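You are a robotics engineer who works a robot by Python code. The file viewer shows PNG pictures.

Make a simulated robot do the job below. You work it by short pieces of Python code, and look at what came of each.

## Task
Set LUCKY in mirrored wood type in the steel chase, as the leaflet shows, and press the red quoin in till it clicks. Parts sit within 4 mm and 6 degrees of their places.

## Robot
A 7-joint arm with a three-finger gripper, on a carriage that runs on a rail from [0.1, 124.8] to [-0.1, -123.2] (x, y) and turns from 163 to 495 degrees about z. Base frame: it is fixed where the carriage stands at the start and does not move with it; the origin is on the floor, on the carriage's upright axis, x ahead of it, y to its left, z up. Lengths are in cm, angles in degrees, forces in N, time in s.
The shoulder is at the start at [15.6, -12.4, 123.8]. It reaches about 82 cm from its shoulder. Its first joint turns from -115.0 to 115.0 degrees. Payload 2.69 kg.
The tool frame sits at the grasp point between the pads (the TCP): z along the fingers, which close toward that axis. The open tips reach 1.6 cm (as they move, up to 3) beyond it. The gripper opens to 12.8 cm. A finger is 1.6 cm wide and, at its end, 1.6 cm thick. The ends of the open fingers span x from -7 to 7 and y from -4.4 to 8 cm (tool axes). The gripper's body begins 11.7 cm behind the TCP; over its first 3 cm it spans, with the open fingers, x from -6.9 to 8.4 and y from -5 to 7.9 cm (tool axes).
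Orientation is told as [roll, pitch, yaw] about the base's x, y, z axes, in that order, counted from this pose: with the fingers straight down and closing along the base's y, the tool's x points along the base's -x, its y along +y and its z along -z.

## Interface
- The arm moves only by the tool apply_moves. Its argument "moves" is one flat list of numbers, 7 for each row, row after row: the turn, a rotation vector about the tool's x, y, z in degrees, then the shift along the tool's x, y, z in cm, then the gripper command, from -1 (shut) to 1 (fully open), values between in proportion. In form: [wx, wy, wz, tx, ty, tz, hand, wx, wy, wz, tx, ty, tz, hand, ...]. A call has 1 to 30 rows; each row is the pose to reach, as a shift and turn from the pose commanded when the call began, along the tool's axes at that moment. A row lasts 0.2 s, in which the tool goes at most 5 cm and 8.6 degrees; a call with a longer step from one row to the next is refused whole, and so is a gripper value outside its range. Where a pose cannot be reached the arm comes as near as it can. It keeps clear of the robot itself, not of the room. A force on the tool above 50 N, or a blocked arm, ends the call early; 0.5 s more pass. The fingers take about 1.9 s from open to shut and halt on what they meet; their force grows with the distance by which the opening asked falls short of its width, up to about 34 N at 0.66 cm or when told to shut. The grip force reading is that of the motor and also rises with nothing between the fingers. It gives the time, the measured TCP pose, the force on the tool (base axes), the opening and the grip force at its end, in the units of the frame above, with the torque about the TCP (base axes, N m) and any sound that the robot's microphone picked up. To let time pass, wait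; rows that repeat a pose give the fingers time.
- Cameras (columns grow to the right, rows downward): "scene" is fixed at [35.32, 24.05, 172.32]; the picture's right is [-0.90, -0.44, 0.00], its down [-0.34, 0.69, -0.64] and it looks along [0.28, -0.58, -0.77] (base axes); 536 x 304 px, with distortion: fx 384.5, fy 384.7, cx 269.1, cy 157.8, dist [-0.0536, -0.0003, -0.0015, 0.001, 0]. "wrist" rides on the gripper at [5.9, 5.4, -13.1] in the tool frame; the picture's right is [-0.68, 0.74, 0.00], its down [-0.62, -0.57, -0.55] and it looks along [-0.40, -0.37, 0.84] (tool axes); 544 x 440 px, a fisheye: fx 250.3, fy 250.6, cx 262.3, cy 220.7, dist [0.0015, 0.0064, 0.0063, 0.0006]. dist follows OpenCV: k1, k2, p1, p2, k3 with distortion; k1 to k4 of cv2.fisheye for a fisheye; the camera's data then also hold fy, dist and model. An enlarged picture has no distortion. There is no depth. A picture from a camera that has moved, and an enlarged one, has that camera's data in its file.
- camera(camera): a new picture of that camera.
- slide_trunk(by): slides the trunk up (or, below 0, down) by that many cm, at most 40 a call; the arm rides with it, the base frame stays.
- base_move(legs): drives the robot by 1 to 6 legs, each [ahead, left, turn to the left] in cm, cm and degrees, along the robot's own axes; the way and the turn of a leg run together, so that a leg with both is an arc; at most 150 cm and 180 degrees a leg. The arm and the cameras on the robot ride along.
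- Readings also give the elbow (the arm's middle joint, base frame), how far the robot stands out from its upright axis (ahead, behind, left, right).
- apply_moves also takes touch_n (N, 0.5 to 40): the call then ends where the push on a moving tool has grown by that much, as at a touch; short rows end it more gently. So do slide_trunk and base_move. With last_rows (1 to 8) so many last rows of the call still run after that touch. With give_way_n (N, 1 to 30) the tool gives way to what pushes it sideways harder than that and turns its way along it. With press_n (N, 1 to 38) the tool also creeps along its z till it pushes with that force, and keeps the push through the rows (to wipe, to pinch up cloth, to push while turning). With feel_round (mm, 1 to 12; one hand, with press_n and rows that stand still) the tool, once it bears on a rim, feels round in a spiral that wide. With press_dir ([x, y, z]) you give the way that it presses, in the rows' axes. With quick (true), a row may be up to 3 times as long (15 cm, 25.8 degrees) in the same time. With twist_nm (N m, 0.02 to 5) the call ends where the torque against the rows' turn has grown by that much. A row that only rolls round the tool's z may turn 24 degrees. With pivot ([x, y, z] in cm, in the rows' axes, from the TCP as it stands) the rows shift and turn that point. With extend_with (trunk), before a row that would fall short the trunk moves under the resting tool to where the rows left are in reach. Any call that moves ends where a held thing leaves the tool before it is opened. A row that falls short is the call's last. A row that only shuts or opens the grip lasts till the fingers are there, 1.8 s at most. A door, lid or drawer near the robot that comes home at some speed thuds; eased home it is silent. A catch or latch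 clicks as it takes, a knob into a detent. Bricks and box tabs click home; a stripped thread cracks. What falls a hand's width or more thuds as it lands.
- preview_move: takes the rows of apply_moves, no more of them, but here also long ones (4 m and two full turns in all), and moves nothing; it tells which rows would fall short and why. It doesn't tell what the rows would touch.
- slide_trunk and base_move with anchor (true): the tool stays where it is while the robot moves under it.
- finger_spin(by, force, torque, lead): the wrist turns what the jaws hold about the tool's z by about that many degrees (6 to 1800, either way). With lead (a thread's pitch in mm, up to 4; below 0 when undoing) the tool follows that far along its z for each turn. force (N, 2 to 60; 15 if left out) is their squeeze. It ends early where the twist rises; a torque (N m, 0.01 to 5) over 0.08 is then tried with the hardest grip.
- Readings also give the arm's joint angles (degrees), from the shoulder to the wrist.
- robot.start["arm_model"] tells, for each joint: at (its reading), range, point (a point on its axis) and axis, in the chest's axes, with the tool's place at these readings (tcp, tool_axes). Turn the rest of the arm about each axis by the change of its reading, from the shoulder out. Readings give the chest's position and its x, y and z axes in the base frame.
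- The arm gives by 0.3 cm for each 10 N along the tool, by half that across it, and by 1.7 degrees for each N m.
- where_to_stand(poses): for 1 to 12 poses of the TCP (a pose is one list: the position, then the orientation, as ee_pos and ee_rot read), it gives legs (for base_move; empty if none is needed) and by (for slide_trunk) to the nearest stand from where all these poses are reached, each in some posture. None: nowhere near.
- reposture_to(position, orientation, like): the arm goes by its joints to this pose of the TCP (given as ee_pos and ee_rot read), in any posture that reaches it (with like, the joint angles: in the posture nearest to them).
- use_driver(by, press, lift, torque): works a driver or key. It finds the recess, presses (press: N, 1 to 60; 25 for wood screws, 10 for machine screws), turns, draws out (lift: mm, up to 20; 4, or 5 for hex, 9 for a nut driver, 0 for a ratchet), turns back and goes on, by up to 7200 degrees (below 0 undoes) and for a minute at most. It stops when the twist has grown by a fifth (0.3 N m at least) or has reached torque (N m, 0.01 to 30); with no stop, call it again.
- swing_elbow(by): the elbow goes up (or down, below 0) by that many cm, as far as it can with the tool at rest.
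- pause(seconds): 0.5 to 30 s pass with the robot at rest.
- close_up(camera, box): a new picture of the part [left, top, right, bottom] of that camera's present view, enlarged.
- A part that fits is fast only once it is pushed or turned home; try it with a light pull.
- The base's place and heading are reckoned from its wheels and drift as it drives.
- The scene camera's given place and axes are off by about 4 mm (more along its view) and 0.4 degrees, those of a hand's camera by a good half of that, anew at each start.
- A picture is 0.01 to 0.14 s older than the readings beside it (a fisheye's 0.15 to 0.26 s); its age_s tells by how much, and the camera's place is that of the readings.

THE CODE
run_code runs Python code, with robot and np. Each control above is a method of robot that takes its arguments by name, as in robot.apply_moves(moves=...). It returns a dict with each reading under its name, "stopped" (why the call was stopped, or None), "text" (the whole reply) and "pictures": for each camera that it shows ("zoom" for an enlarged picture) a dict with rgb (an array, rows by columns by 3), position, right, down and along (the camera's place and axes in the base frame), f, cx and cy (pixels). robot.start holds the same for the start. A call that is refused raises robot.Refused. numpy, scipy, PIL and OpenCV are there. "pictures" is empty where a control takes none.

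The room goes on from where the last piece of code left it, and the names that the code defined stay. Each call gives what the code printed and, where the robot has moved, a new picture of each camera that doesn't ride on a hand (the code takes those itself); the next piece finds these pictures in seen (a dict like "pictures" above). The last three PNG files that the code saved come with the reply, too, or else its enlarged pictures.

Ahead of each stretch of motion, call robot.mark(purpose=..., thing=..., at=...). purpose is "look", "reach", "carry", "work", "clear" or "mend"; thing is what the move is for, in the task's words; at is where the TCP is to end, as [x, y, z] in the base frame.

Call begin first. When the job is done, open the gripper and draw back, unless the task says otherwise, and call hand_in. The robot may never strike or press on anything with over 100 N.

Request:
begin()

```text
The code runs in /workdir/runs/start0.
time_s: 0.0
ee_pos: [27.63, -45.16, 112.96]
ee_rot: [0.0, 0.0, 0.0]
ft_force: [0.7, 1.0, -0.3]
moment: [0.0, -0.01, 0.02]
opening: 12.81
gripper_force: 0.0
joint angles: [52.4, 17.4, 21.1, 103.4, -17.7, 65.0, -87.5]
elbow: [20.36, -25.09, 151.29]
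trunk travel left (down, up): [-87.5, 11.5]
robot x, y, heading: [0.09, 0.21, 0.0]
stands out: [35.6, 21.9, 145.9, 144.2]
chest position: [0.0, 0.0, 125.85]
chest axes: [[1.0, 0.0, 0.0], [0.0, 1.0, 0.0], [0.0, 0.0, 1.0]]
at 0 s; pictures: scene
```

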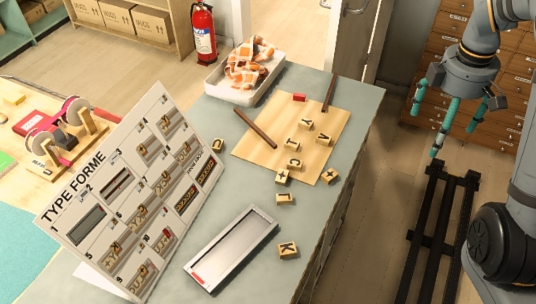

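```python
print(robot.start.keys())
print(robot.start['arm_model'])
from PIL import Image
def save(p,name):
    Image.fromarray(p['rgb']).save(name)
r=robot.close_up(camera='scene',box=[25,75,230,304]); save(r['pictures']['zoom'],'a.png'); print(r['text'])
r=robot.close_up(camera='scene',box=[200,70,360,220]); save(r['pictures']['zoom'],'b.png')
r=robot.close_up(camera='scene',box=[170,180,320,304]); save(r['pictures']['zoom'],'c.png')
```

```text
dict_keys(['stopped', 'text', 'time_s', 'ee_pos', 'ee_rot', 'ft_force', 'moment', 'opening', 'gripper_force', 'joint angles', 'elbow', 'trunk travel left (down, up)', 'robot x, y, heading', 'stands out', 'chest position', 'chest axes', 'pictures', 'arm_model'])
{'at': [52.37, 17.42, 21.14, 103.42, -17.67, 64.98, -87.45], 'range': [[-112.0, 112.0], [-135.0, 135.0], [-18.0, 155.0], [2.0, 147.0], [-164.0, 164.0], [-164.0, 164.0], [-172.0, 172.0]], 'point': [[6.0, 0.0, -10.0], [15.59, -12.43, -2.0], [15.59, -12.43, 0.0], [20.3, -25.23, 25.52], [23.11, -32.86, 24.18], [27.62, -45.11, 15.19], [27.62, -45.11, 8.19]], 'axis': [[0.0, 0.0, -1.0], [0.0, 0.0, -1.0], [0.9384, 0.3455, 0.0], [0.9384, 0.3455, 0.0], [0.2845, -0.7728, -0.5673], [0.8651, 0.0384, -0.5002], [0.0, 0.0, -1.0]], 'slides': [False, False, False, False, False, False, False], 'tcp': [27.62, -45.11, -12.81], 'tool_axes': [[-1.0, 0.0001, 0.0], [0.0001, 1.0, 0.0], [0.0, 0.0, -1.0]]}
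1.30 times; it has an f, cx and cy of its own
at 0 s; pictures: a.png, b.png, c.png
```

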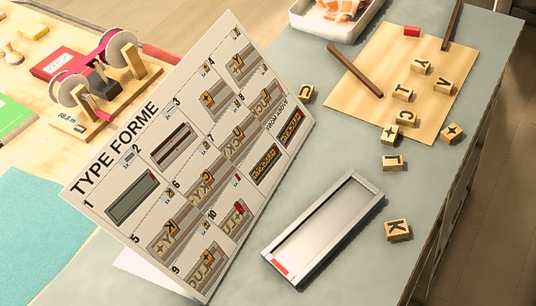

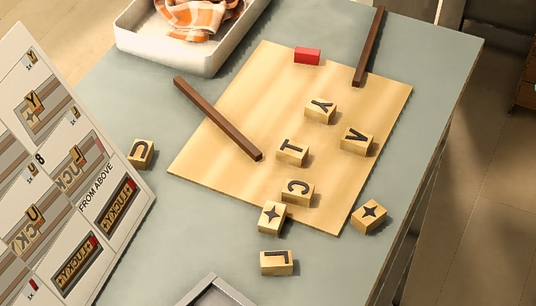

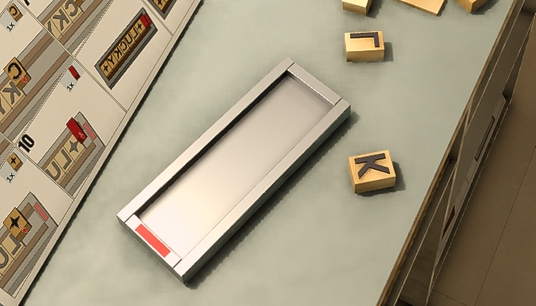

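```python
import cv2
sc=robot.start['pictures']['scene']
print({k:v for k,v in sc.items() if k!='rgb'})
r=robot.close_up(camera='scene',box=[100,100,189,150]); z=r['pictures']['zoom']; print(r['text'], z['rgb'].shape,{k:v for k,v in z.items() if k!='rgb'})
def proj(p,P):
    P=np.asarray(P,float); d=P-np.array(p['position'])
    x=d@np.array(p['right']); y=d@np.array(p['down']); zz=d@np.array(p['along'])
    fy=p.get('fy',p['f'])
    model=p.get('model')
    xn=x/zz; yn=y/zz
    if 'dist' in p and p['dist'] is not None and len(p['dist'])==5:
        k1,k2,p1,p2,k3=p['dist']; r2=xn*xn+yn*yn; q=1+k1*r2+k2*r2**2+k3*r2**3
        xn,yn=xn*q+2*p1*xn*yn+p2*(r2+2*xn*xn), yn*q+p1*(r2+2*yn*yn)+2*p2*xn*yn
    elif 'dist' in p and p['dist'] is not None and len(p['dist'])==4:
        k=p['dist']; rr=np.hypot(x,y); th=np.arctan2(rr,zz); td=th*(1+k[0]*th**2+k[1]*th**4+k[2]*th**6+k[3]*th**8)
        xn=x/np.maximum(rr,1e-9)*td; yn=y/np.maximum(rr,1e-9)*td
    return np.stack([p['f']*xn+p['cx'], fy*yn+p['cy']],-1)
def ray(p,uv):
    uv=np.asarray(uv,float).reshape(-1,1,2)
    K=np.array([[p['f'],0,p['cx']],[0,p.get('fy',p['f']),p['cy']],[0,0,1]])
    if 'dist' in p and p['dist'] is not None and len(p['dist'])==5:
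        n=cv2.undistortPoints(uv,K,np.array(p['dist'])).reshape(-1,2)
    elif 'dist' in p and p['dist'] is not None and len(p['dist'])==4:
        n=cv2.fisheye.undistortPoints(uv,K,np.array(p['dist'])).reshape(-1,2)
    else:
        n=(uv.reshape(-1,2)-[p['cx'],p['cy']])/[K[0,0],K[1,1]]
    d=n[:,:1]*np.array(p['right'])+n[:,1:]*np.array(p['down'])+np.array(p['along'])
    return d/np.linalg.norm(d,axis=1,keepdims=True)
def onz(p,uv,z):
    d=ray(p,uv); o=np.array(p['position']); return o+d*((z-o[2])/d[:,2:3])
tiles=[]
for y0 in range(60,290,42):
    for x0 in range(20,370,78):
        y1=min(y0+50,304)
        r=robot.close_up(camera='scene',box=[x0,y1-50,x0+89,y1]); tiles.append(r['pictures']['zoom'])
print(len(tiles))
def mosaic(P,tl):
    acc=np.zeros(P.shape[:2]+(3,)); w=np.zeros(P.shape[:2])
    for t in tl:
        uv=proj(t,P).astype(np.float32); H,W=t['rgb'].shape[:2]
        ww=np.clip(np.minimum(np.minimum(uv[...,0],W-1-uv[...,0]),np.minimum(uv[...,1],H-1-uv[...,1])),0,30)
        if ww.max()<=0: continue
        im=cv2.remap(t['rgb'],uv[...,0],uv[...,1],cv2.INTER_CUBIC)
        acc+=im*ww[...,None]; w+=ww
    return (acc/np.maximum(w,1e-6)[...,None]).clip(0,255).astype(np.uint8)
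# leaflet corners: TL, TR, BR, BL
D=ray(sc,[[33,221],[159,81],[224,168],[140,308]])
# parallelogram: a*D0 + c*D2 = b*D1 + d*D3
s=np.linalg.solve(np.stack([D[1],-D[2],D[3]],1),D[0]); C=np.array([D[0],D[1]*s[0],D[2]*s[1],D[3]*s[2]])*80+np.array(sc['position'])
print(C, np.linalg.norm(C[1]-C[0]),np.linalg.norm(C[3]-C[0]))
u,v=np.meshgrid(np.linspace(-.02,1.02,1800),np.linspace(-.02,1.02,1250))
P=C[0]+u[...,None]*(C[1]-C[0])+v[...,None]*(C[3]-C[0])
leaf=mosaic(P,tiles); Image.fromarray(leaf).save('leaf.png')
```

```text
{'position': array([ 35.32,  24.05, 172.32]), 'right': array([-0.8996, -0.4367,  0.    ]), 'down': array([-0.3355,  0.6911, -0.6402]), 'along': array([ 0.2795, -0.5759, -0.7682]), 'f': 384.5, 'cx': 269.1, 'cy': 157.8, 'fy': 384.7, 'dist': array([-0.0536, -0.0003, -0.0015,  0.001 ,  0.    ]), 'model': 'radial', 'age_s': 0.127}
5.89 times; it has an f, cx and cy of its own (306, 536, 3) {'position': array([ 35.32,  24.05, 172.32]), 'right': array([-0.8996, -0.4367,  0.    ]), 'down': array([-0.3355,  0.6911, -0.6402]), 'along': array([ 0.2795, -0.5759, -0.7682]), 'f': 2265.9, 'cx': 1009.3, 'cy': 347.8, 'age_s': 0.127}
30
[[ 88.22419521  11.72494513 113.58977651]
 [ 91.48450818 -30.48820794 113.06284199]
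 [ 76.01420967 -30.70754277  87.39061662]
 [ 72.7538967   11.5056103   87.91755114]] 42.342149125726 29.97401206330296
at 0 s; pictures: leaf.png
```

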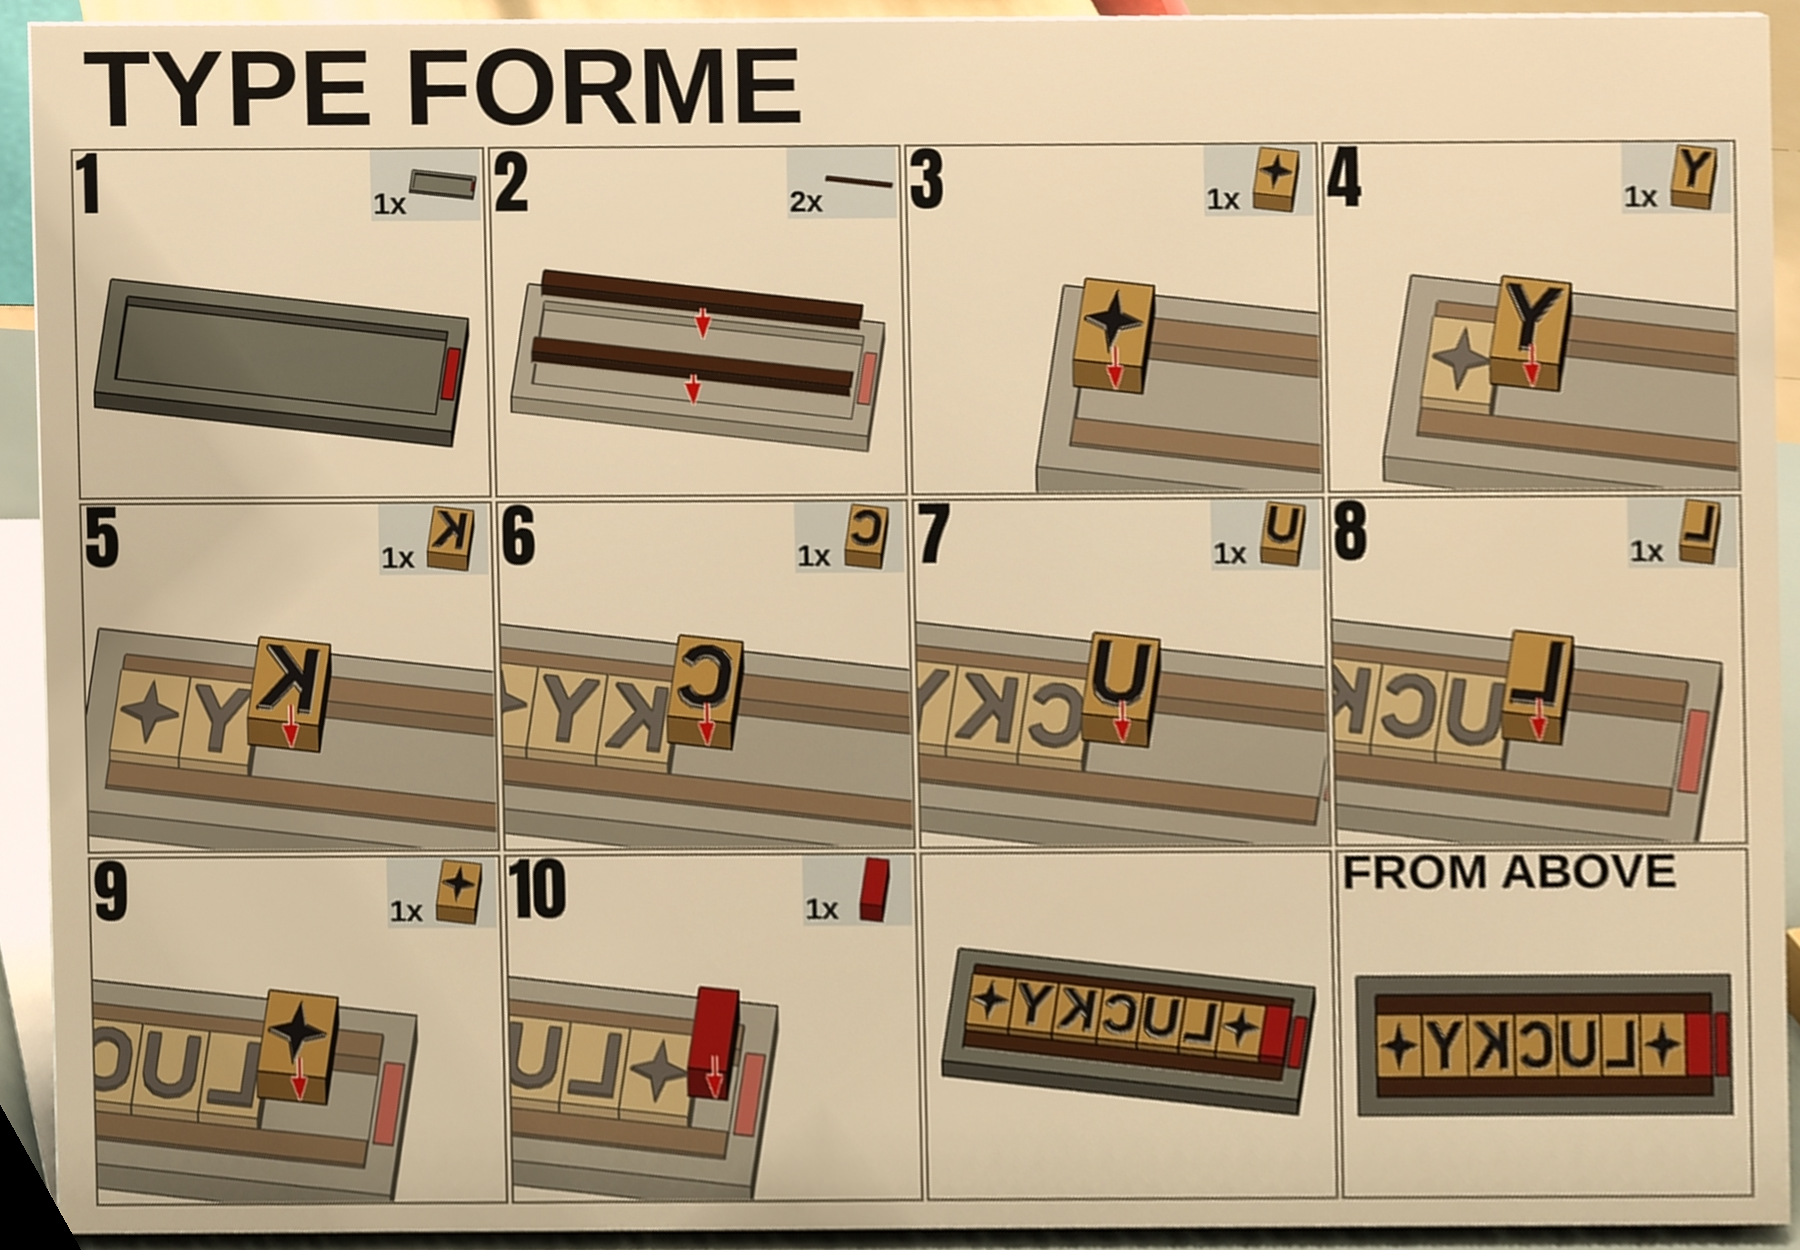

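```python
def plan(tl,x0,x1,y0,y1,z,s=20,grid=5):
    # up = +x, left = +y
    ys=np.arange(y1,y0,-1/s); xs=np.arange(x1,x0,-1/s)
    Y,X=np.meshgrid(ys,xs); P=np.stack([X,Y,np.full_like(X,z)],-1)
    im=mosaic(P,tl).copy()
    if grid:
        for x in np.arange(np.ceil(x0/grid)*grid,x1,grid):
            r_=int(round((x1-x)*s)); cv2.line(im,(0,r_),(12,r_),(0,0,255),1); cv2.putText(im,'%g'%x,(14,r_+4),0,0.45,(0,0,255),1)
            for y in np.arange(np.ceil(y0/grid)*grid,y1,grid):
                c=int(round((y1-y)*s)); cv2.circle(im,(c,r_),1,(0,0,255),-1)
        for y in np.arange(np.ceil(y0/grid)*grid,y1,grid):
            c=int(round((y1-y)*s)); cv2.line(im,(c,0),(c,12),(0,0,255),1); cv2.putText(im,'%g'%y,(c-10,26),0,0.45,(0,0,255),1)
    return im
Image.fromarray(plan(tiles,30,85,-70,15,88)).save('a.png')
w0=robot.camera(camera='wrist')['pictures']['wrist']; save(w0,'b.png'); print({k:v for k,v in w0.items() if k!='rgb'})
u,v=np.meshgrid(np.linspace(.5,1.0,1800),np.linspace(.7,.97,680))
P=C[0]+u[...,None]*(C[1]-C[0])+v[...,None]*(C[3]-C[0])
Image.fromarray(mosaic(P,tiles)).save('c.png')
```

```text
{'position': array([ 21.65, -39.6 , 125.87]), 'right': array([ 6.768e-01,  7.361e-01, -5.000e-04]), 'down': array([ 0.6158, -0.5657,  0.5483]), 'along': array([ 0.4034, -0.3714, -0.8363]), 'f': 250.3, 'cx': 262.3, 'cy': 220.7, 'fy': 250.6, 'dist': array([0.0015, 0.0064, 0.0063, 0.0006]), 'model': 'fisheye', 'age_s': 0.235}
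at 0 s; pictures: a.png, b.png, c.png
```

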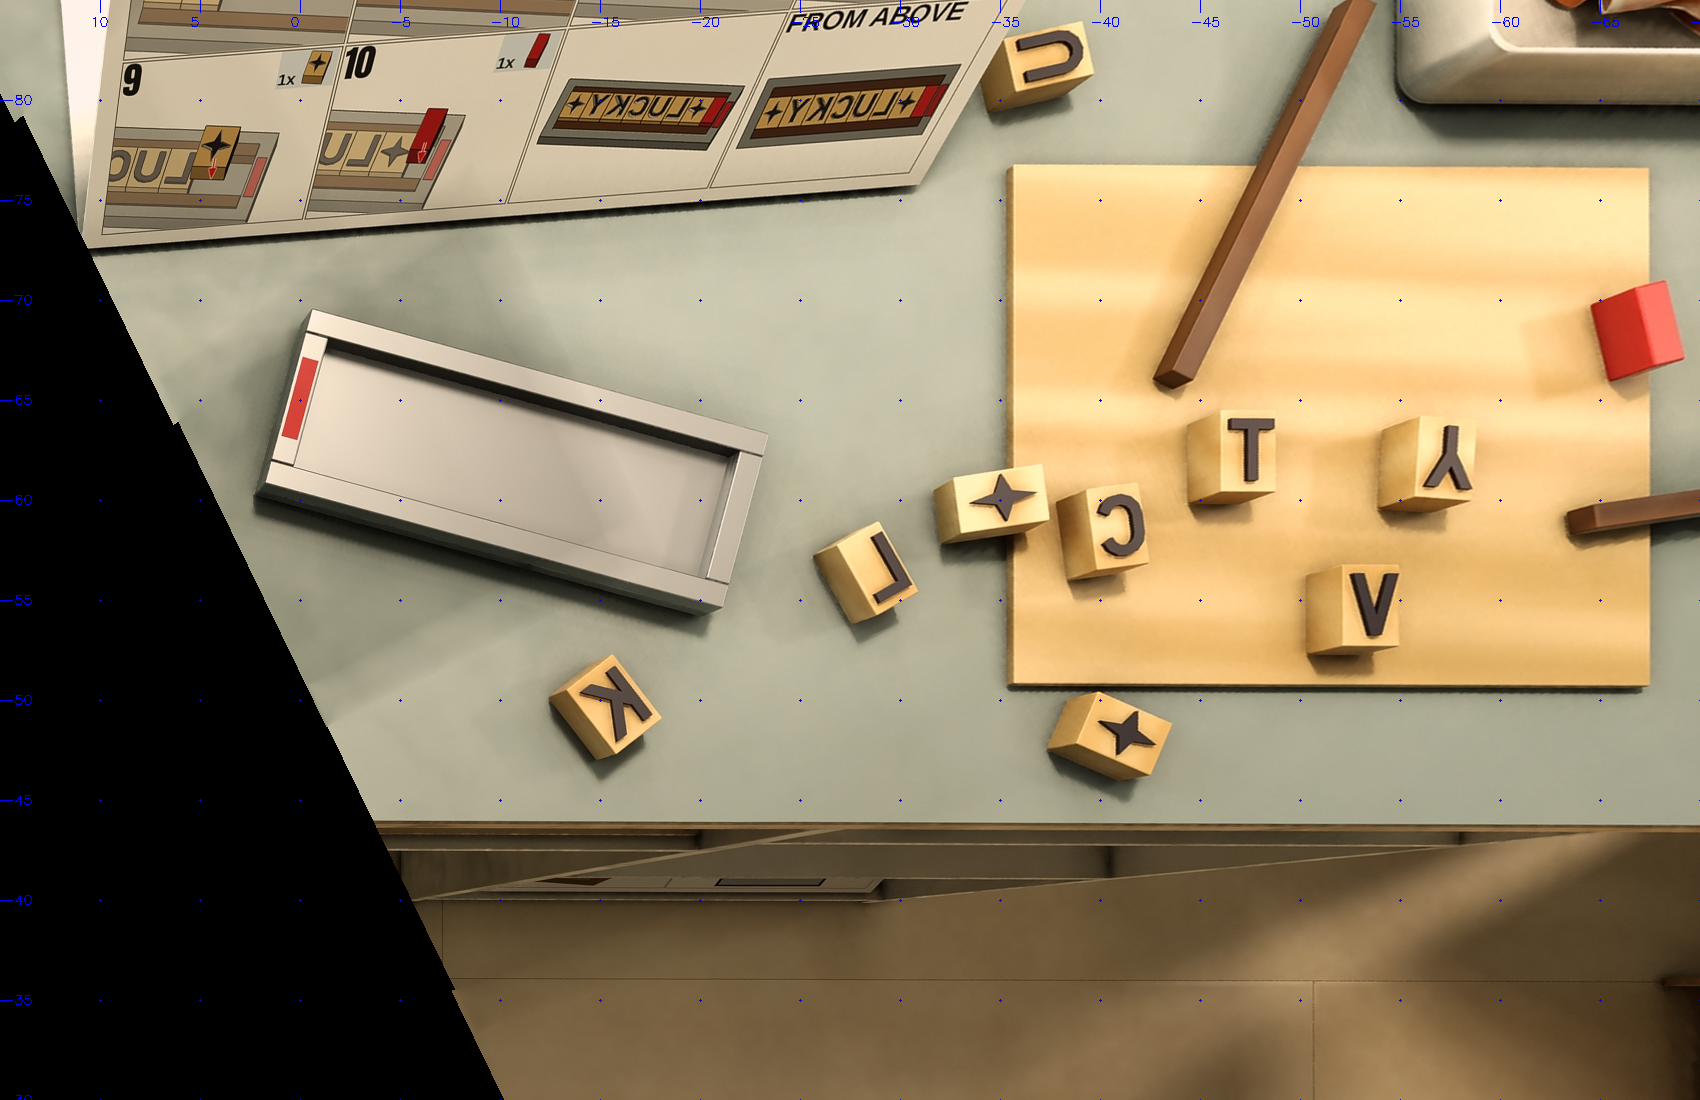

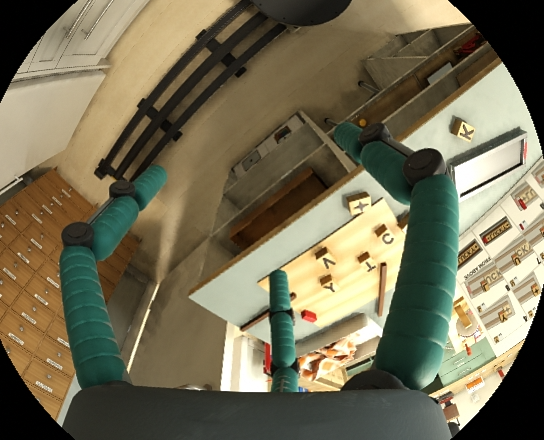

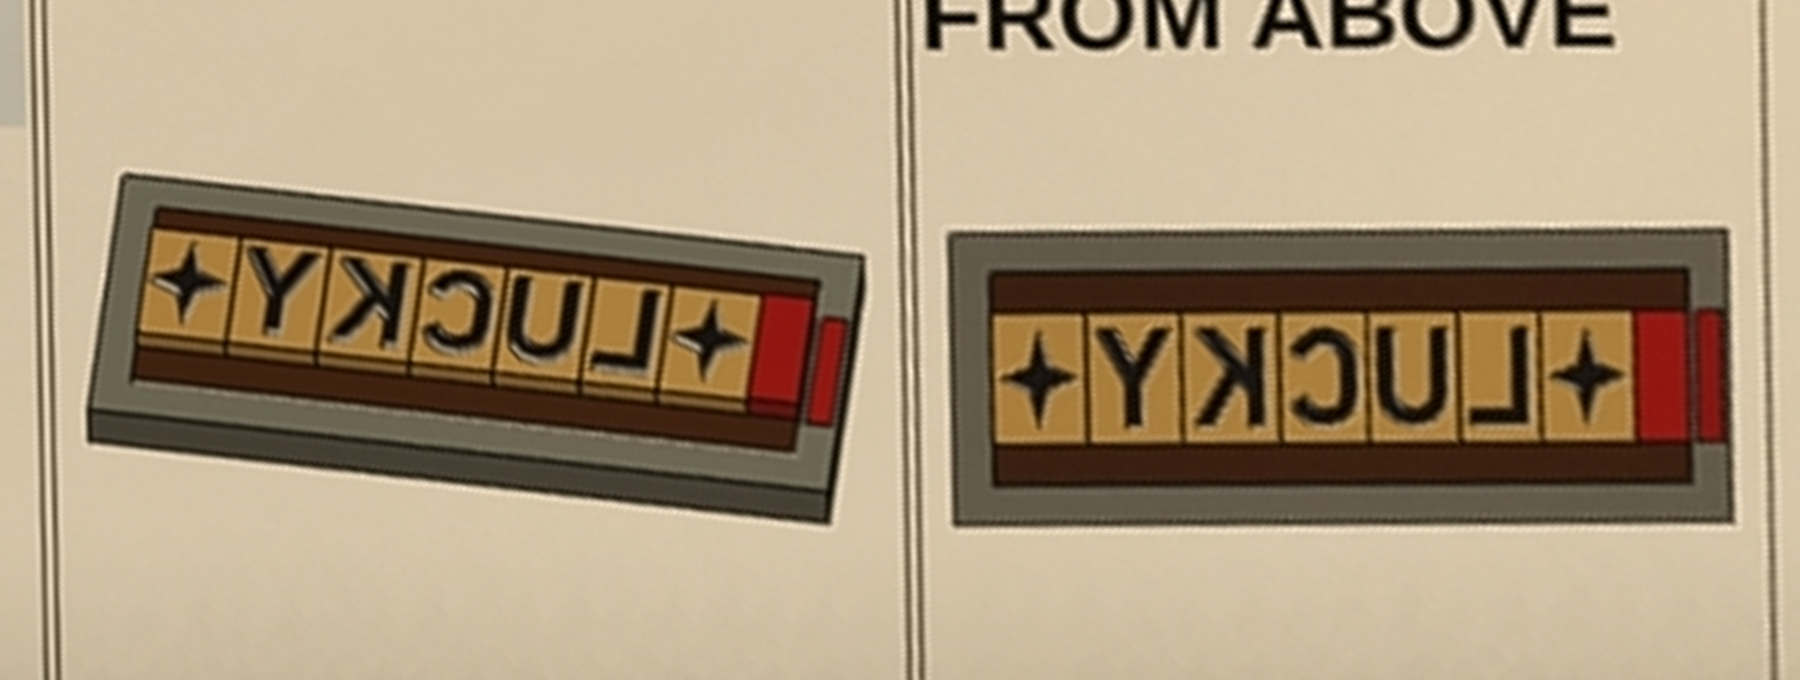

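```python
r=robot.close_up(camera='scene',box=[390,50,530,165]); 
Image.fromarray(r['pictures']['zoom']['rgb']).resize((1072,612),Image.LANCZOS).save('a.png')
def wtiles(x0,y0,x1,y1,w=110):
    h=int(w*440/544); out=[]
    nx=max(1,int(np.ceil((x1-x0-w)/(w*.75)))+1); ny=max(1,int(np.ceil((y1-y0-h)/(h*.75)))+1)
    for y in np.linspace(y0,max(y0,y1-h),ny):
        for x in np.linspace(x0,max(x0,x1-w),nx):
            x_=int(np.clip(x,0,544-w)); y_=int(np.clip(y,0,440-h))
            try: out.append(robot.close_up(camera='wrist',box=[x_,y_,x_+w,y_+h])['pictures']['zoom'])
            except robot.Refused as e: print(e)
    return out
wt0=wtiles(220,100,544,350)
print(len(wt0),{k:v for k,v in wt0[0].items() if k!='rgb'})
Image.fromarray(plan(wt0,40,90,-90,5,88,s=18)).save('b.png')
Image.fromarray(plan(tiles,40,90,-90,5,88,s=18)).save('c.png')
```

```text
16 {'position': array([ 21.65, -39.6 , 125.87]), 'right': array([ 6.768e-01,  7.361e-01, -5.000e-04]), 'down': array([ 0.6158, -0.5657,  0.5483]), 'along': array([ 0.4034, -0.3714, -0.8363]), 'f': 1118.0, 'cx': 207.1, 'cy': 645.2, 'age_s': 0.235}
at 0 s; pictures: a.png, b.png, c.png
```

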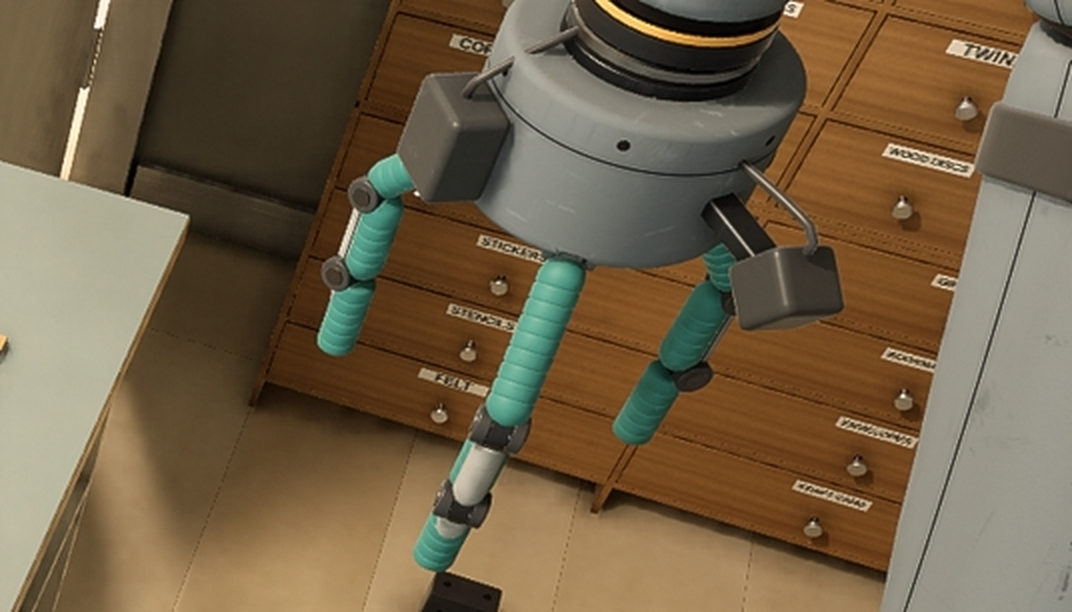

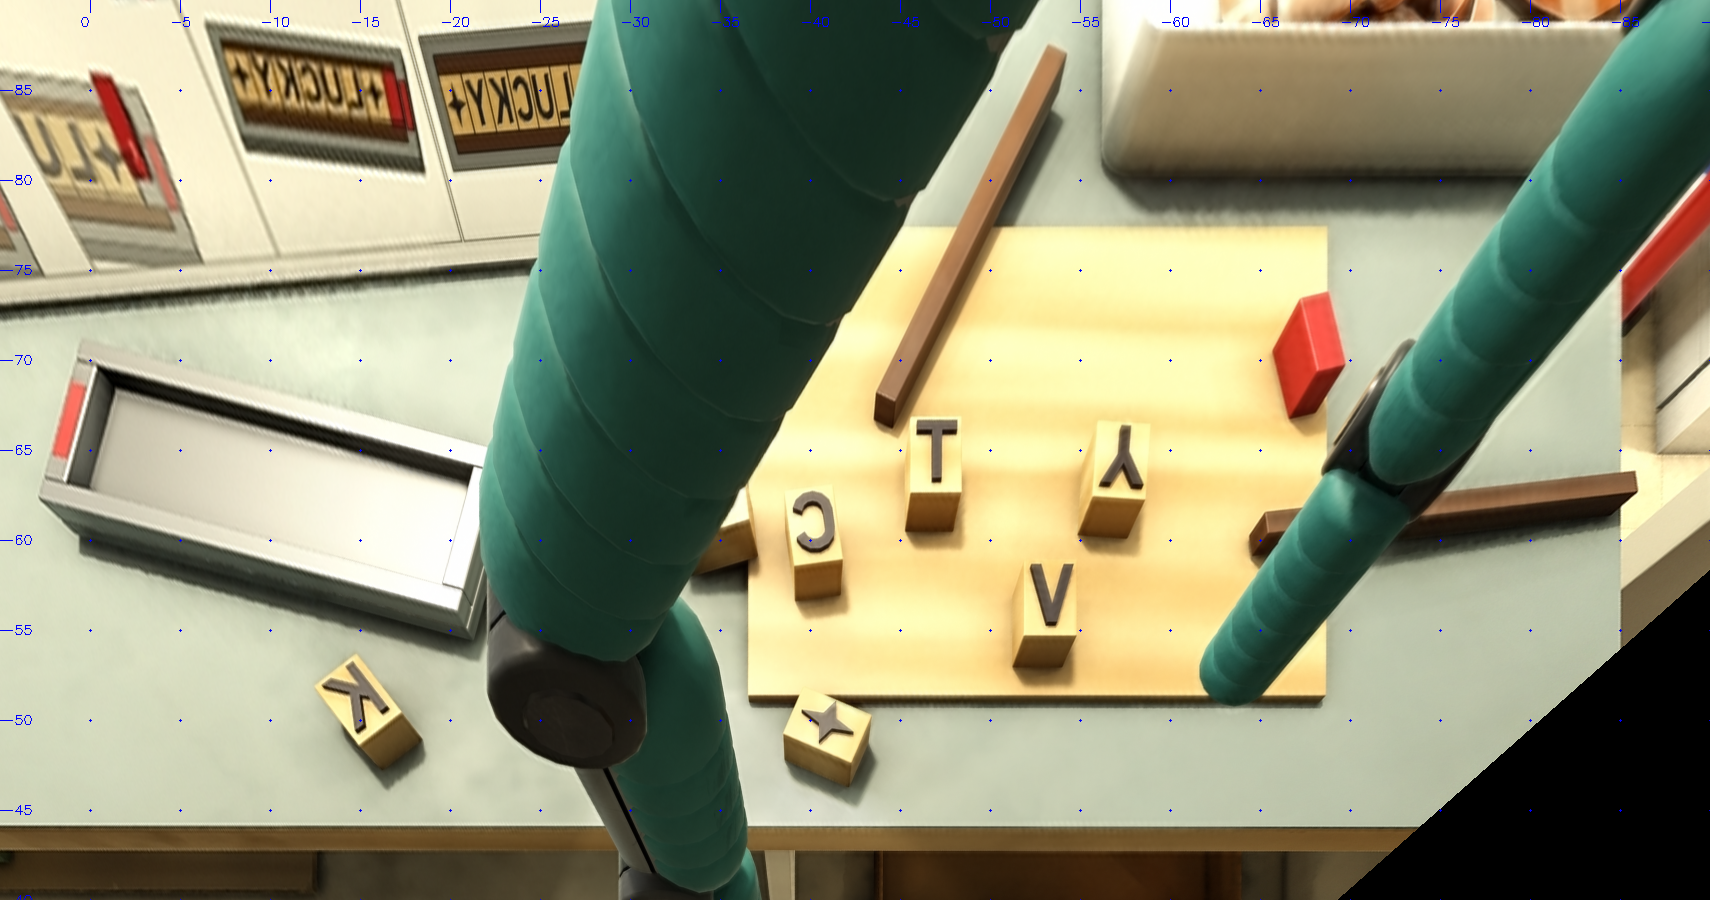

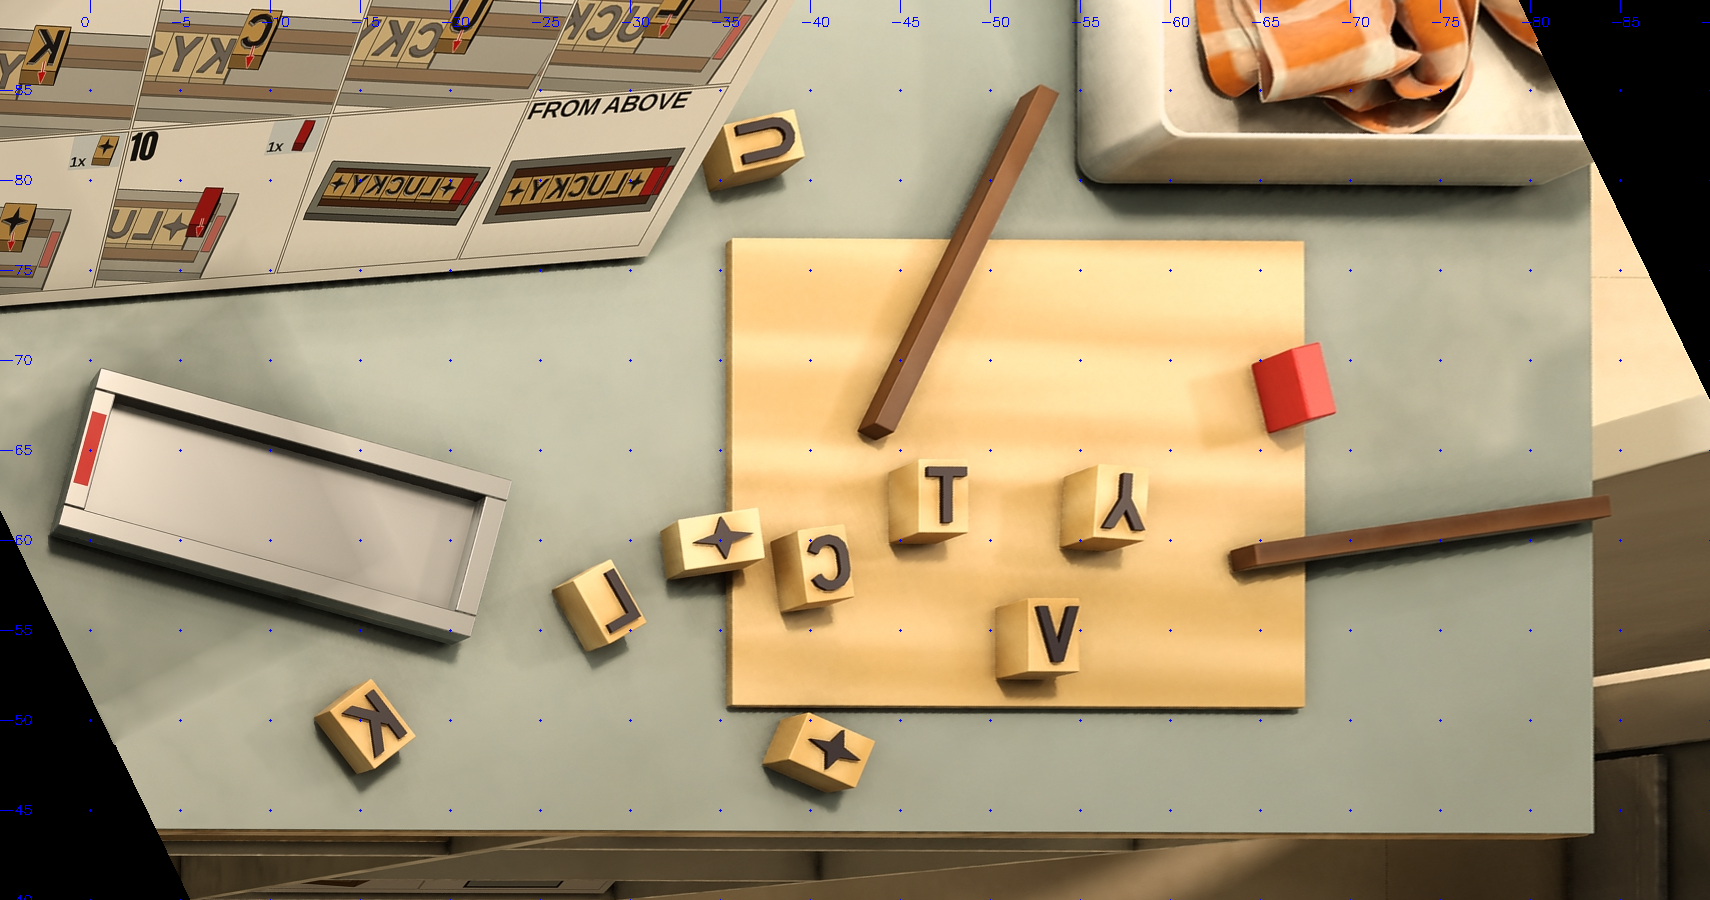

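```python
def pp(c,r_,x1=90,y1=5,s=18,z=88): return np.array([x1-r_/s,y1-c/s,z])
def tri(os_,ds):
    A=np.zeros((3,3)); b=np.zeros(3)
    for o,d in zip(os_,ds):
        d=d/np.linalg.norm(d); M=np.eye(3)-np.outer(d,d); A+=M; b+=M@o
    X=np.linalg.solve(A,b)
    return X,[np.linalg.norm(np.cross(X-o,d/np.linalg.norm(d))) for o,d in zip(os_,ds)]
cor={'boardFR':((1303,241),(1327,227)),'boardNR':((1304,707),(1325,695)),'boardNL':((732,704),(749,695)),
'chaseFL':((101,369),(82,339)),'chaseNL':((58,523),(39,496)),'chaseNR':((470,637),(464,628)),'redFR':((107,414),(86,383)),'redNL':((74,483),(52,456)),
'Kfar':((372,680),(356,655)),'Knear':((375,768),(357,742)),'Kright':((415,736),(397,712)),
'qFR':((1319,343),(1328,292)),'qNR':((1336,413),(1345,365)),'T':((967,467),(957,421)),'starR':((874,742),(872,713)),'strip1far':((1058,94),(1066,54)),'strip2far':((1608,496),(1635,471))}
for k,(a,b) in cor.items():
    X,e=tri([sc['position'],w0['position']],[pp(*a)-sc['position'],pp(*b)-w0['position']]); print(k,X.round(2),np.round(e,2))
from scipy.spatial.transform import Rotation as Rot
R0=np.diag([-1.,1,-1])
def Rof(rot): return Rot.from_euler('xyz',rot,degrees=True).as_matrix()@R0
def rotof(R): return Rot.from_matrix(R@R0.T).as_euler('xyz',degrees=True)
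zz=r['pictures']['zoom']
im=np.array(Image.fromarray(zz['rgb']).resize((1608,918),Image.LANCZOS)); im2=np.array(Image.fromarray(w0['rgb']).resize((1632,1320),Image.LANCZOS))
for a in (90,210,330):
    for zt in (0.8,-0.2,-1.2,-2.2):
        Pt=np.array(robot.start['ee_pos'])+R0@np.array([7.2*np.cos(np.radians(a)),7.2*np.sin(np.radians(a)),zt])
        cv2.circle(im,tuple(((proj(zz,Pt)+.5)*3).astype(int)),3,(255,0,0),-1)
        cv2.circle(im2,tuple(((proj(w0,Pt)+.5)*3).astype(int)),3,(255,0,0),-1)
Image.fromarray(im).save('a.png');Image.fromarray(im2).save('b.png')
```

```text
boardFR [ 76.96 -68.25  87.85] [0.49 0.49]
boardNR [ 50.92 -68.02  88.07] [0.46 0.46]
boardNL [ 51.3  -36.37  87.53] [0.42 0.42]
chaseFL [69.44 -0.56 88.95] [0.36 0.36]
chaseNL [61.01  1.82 88.92] [0.37 0.37]
chaseNR [ 54.61 -20.96  88.43] [0.11 0.11]
redFR [66.95 -0.86 89.04] [0.37 0.37]
redNL [63.12  0.99 89.03] [0.31 0.31]
Kfar [ 52.32 -15.39  89.06] [0.35 0.35]
Knear [ 47.52 -15.51  89.17] [0.39 0.39]
Kright [ 49.2  -17.67  89.17] [0.32 0.32]
qFR [ 70.28 -66.6   90.13] [0.45 0.45]
qNR [ 66.46 -67.47  90.16] [0.44 0.44]
T [ 63.62 -47.39  90.1 ] [0.41 0.41]
starR [ 48.93 -43.03  89.25] [0.48 0.48]
strip1far [ 84.5  -53.41  89.04] [0.46 0.46]
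strip2far [ 62.28 -83.86  88.99] [0.49 0.49]
at 0 s; pictures: a.png, b.png
```

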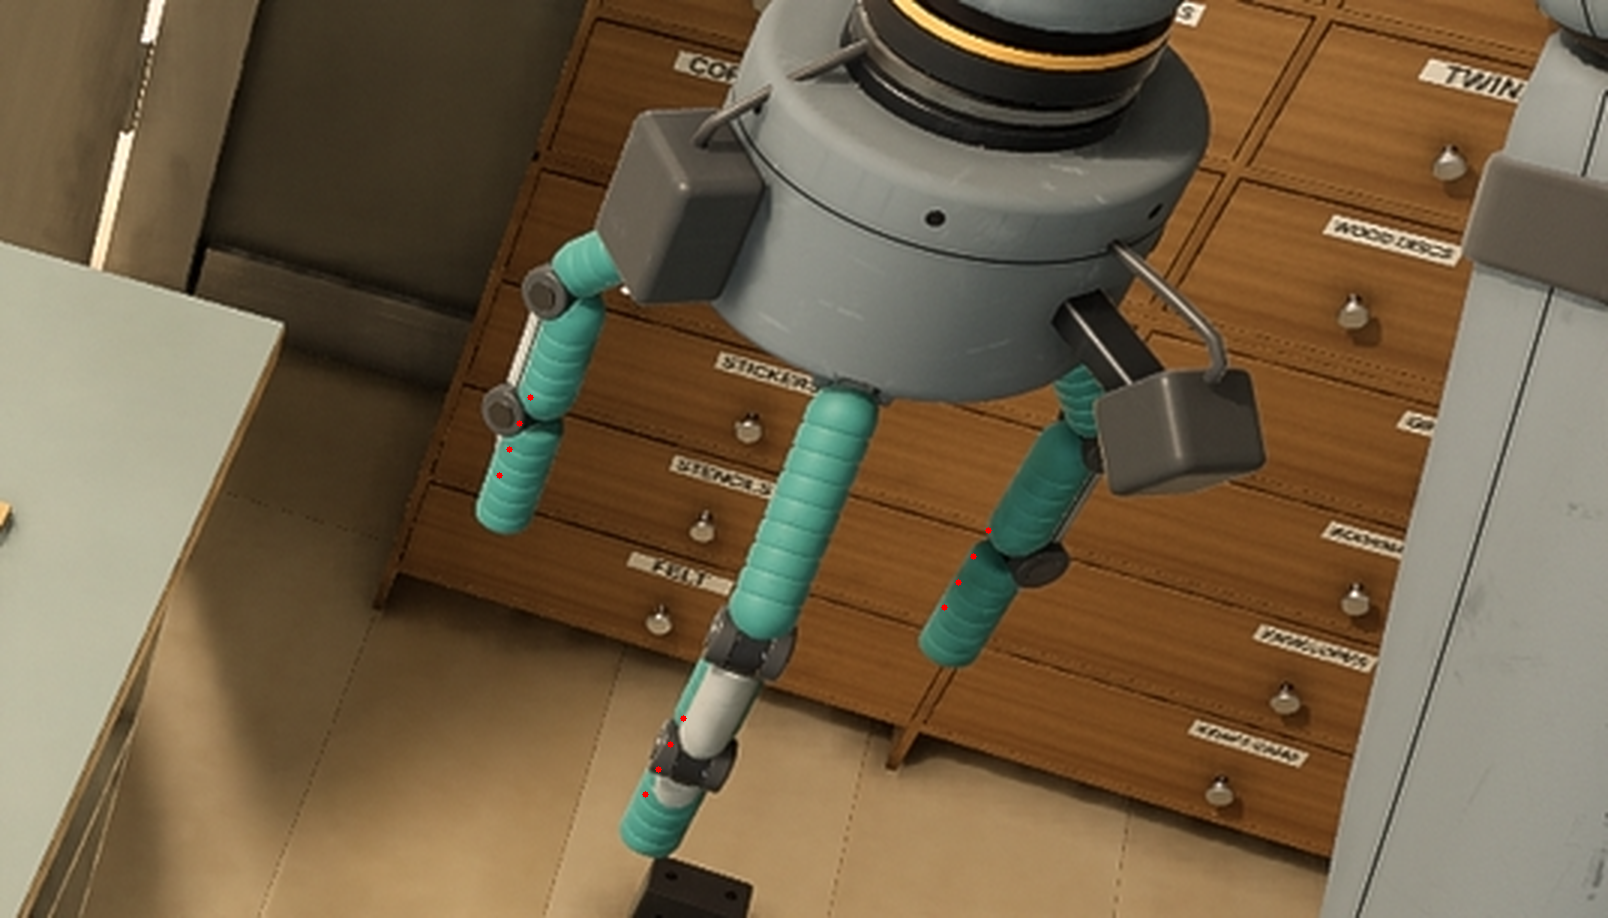

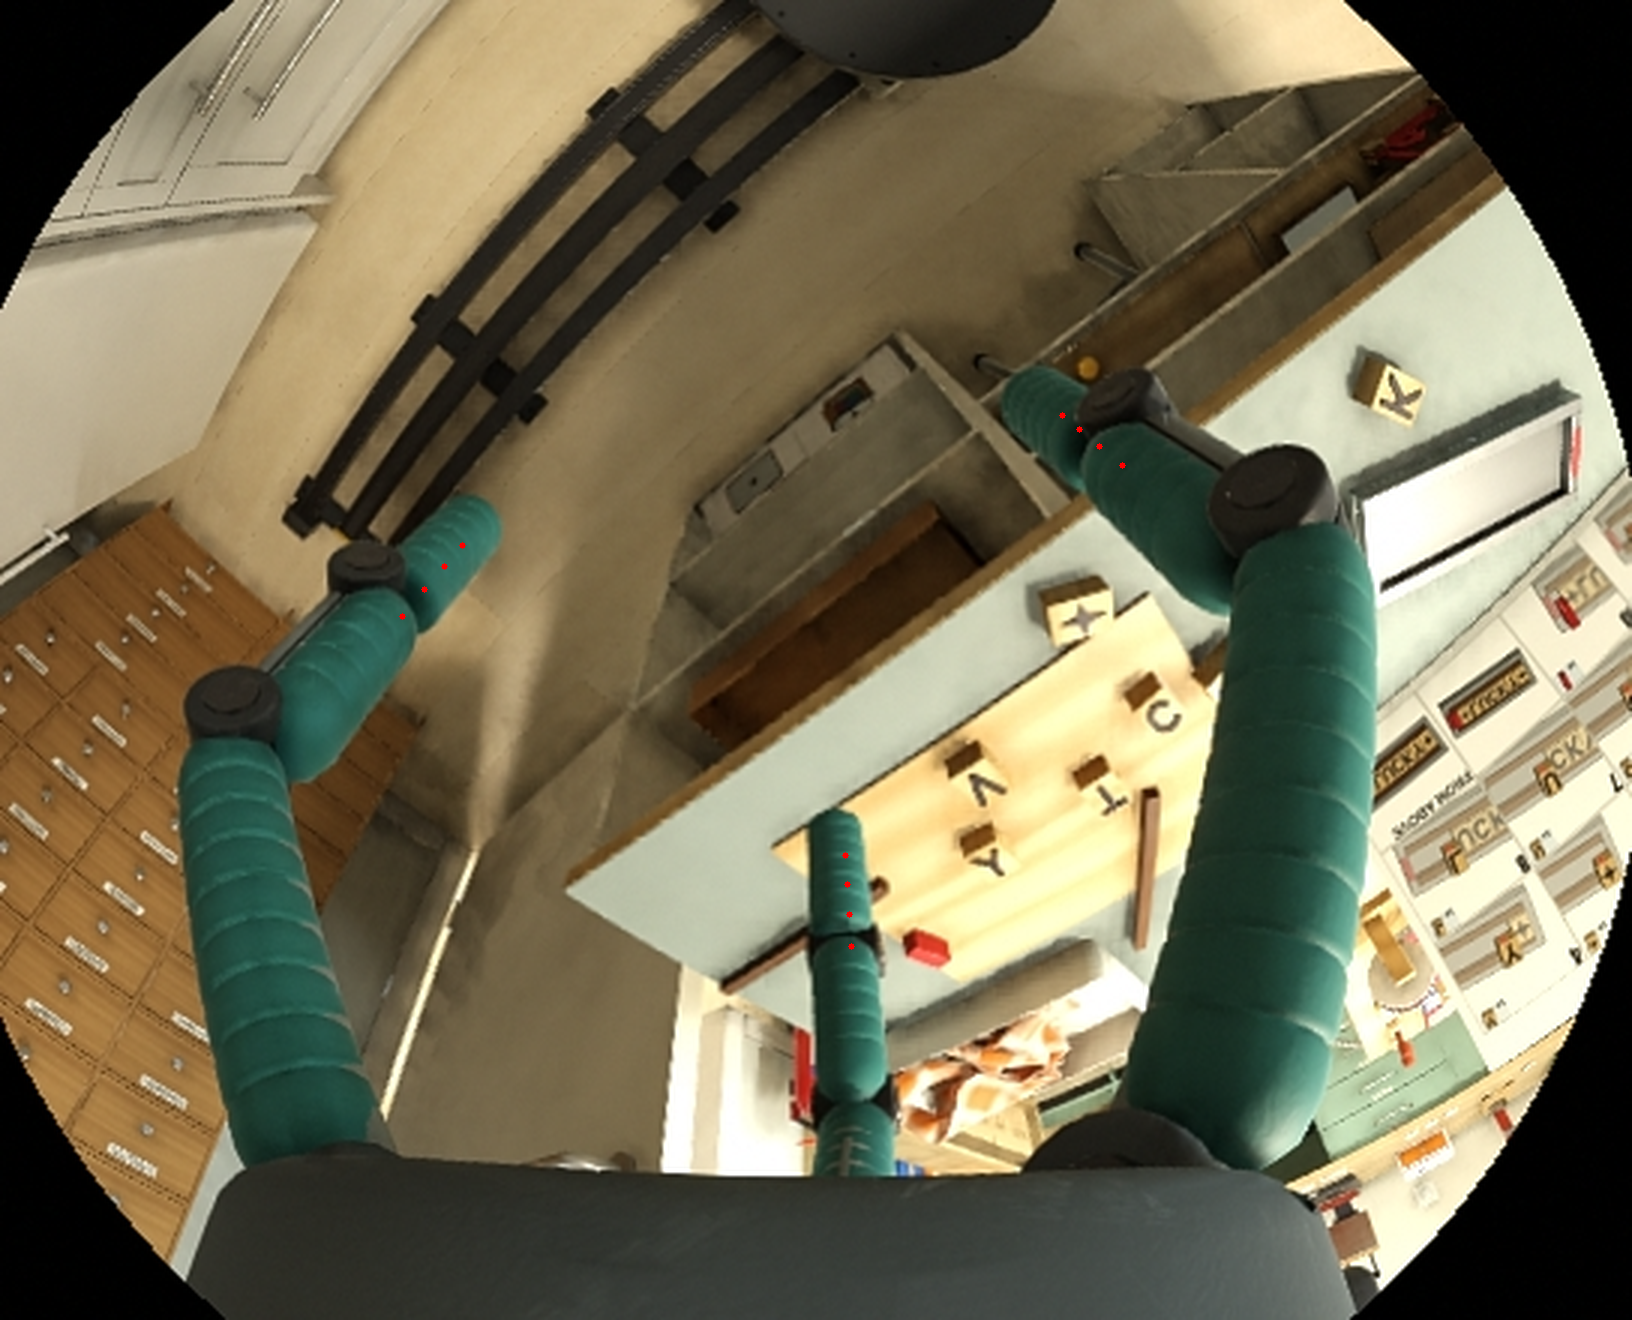

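```python
am=robot.start['arm_model']
def fk(q,chest=(0,0,125.85)):
    T=np.eye(4); pts=[]
    for i in range(7):
        a=np.array(am['axis'][i],float); a/=np.linalg.norm(a); p=np.array(am['point'][i],float)
        pts.append(T[:3,:3]@p+T[:3,3]+chest)
        R=Rot.from_rotvec(a*np.radians(q[i]-am['at'][i])).as_matrix(); M=np.eye(4); M[:3,:3]=R; M[:3,3]=p-R@p; T=T@M
    return T[:3,:3]@np.array(am['tcp'])+T[:3,3]+chest, T[:3,:3]@np.array(am['tool_axes']).T, np.array(pts)
for e in (2,10,20,30,40,50,60):
    q=list(am['at']); q[3]=e; _,_,pts=fk(q); print(e,np.linalg.norm(pts[5]-pts[2]).round(2))
poses={'s2':[60.5,-74,91.5,0,0,-82],'s2b':[60.5,-74,91.5,0,0,98],'s1':[75.3,-48.5,91.5,0,0,-26],'s1off':[72,-47,91.5,0,0,-26],'chF':[64.5,-11,92,0,0,-105],'chFb':[64.5,-11,92,0,0,75],'q':[68,-65,92,0,0,-13],'qin':[65,0,92,0,0,-15],'U':[83,-37,91.5,0,0,-80]}
for k,p in poses.items():
    print(k,robot.where_to_stand(poses=[p])['text'])
print(robot.where_to_stand(poses=[poses[k] for k in ('s2','s1off','chF')])['text'])
# high-res scene plan views
Image.fromarray(plan(tiles,52,72,-25,4,89,s=60,grid=1)).save('a.png')
tiles+= [robot.close_up(camera='scene',box=[285,66,374,116])['pictures']['zoom']]
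Image.fromarray(plan(tiles,55,73,-86,-60,89,s=60,grid=1)).save('b.png')
```

```text
2 52.14
10 52.44
20 52.47
30 52.09
40 51.33
50 50.18
60 48.65
s2 legs: [[-0.03, -60.04, 0.0], [0.0, 0.0, 15.0]]
by: 0.0
s2b legs: [[-0.03, -60.04, 0.0], [0.0, 0.0, 15.0]]
by: 0.0
s1 legs: None
by: None
s1off legs: None
by: None
chF legs: [[0.0, 0.0, 15.0]]
by: 0.0
chFb legs: [[0.0, 0.0, 15.0]]
by: 0.0
q legs: [[-0.02, -52.54, 0.0], [0.0, 0.0, 15.0]]
by: 0.0
qin legs: [[0.0, 0.0, 30.0]]
by: 0.0
U legs: None
by: None
legs: None
by: None
at 0 s; pictures: scene, a.png, b.png
```

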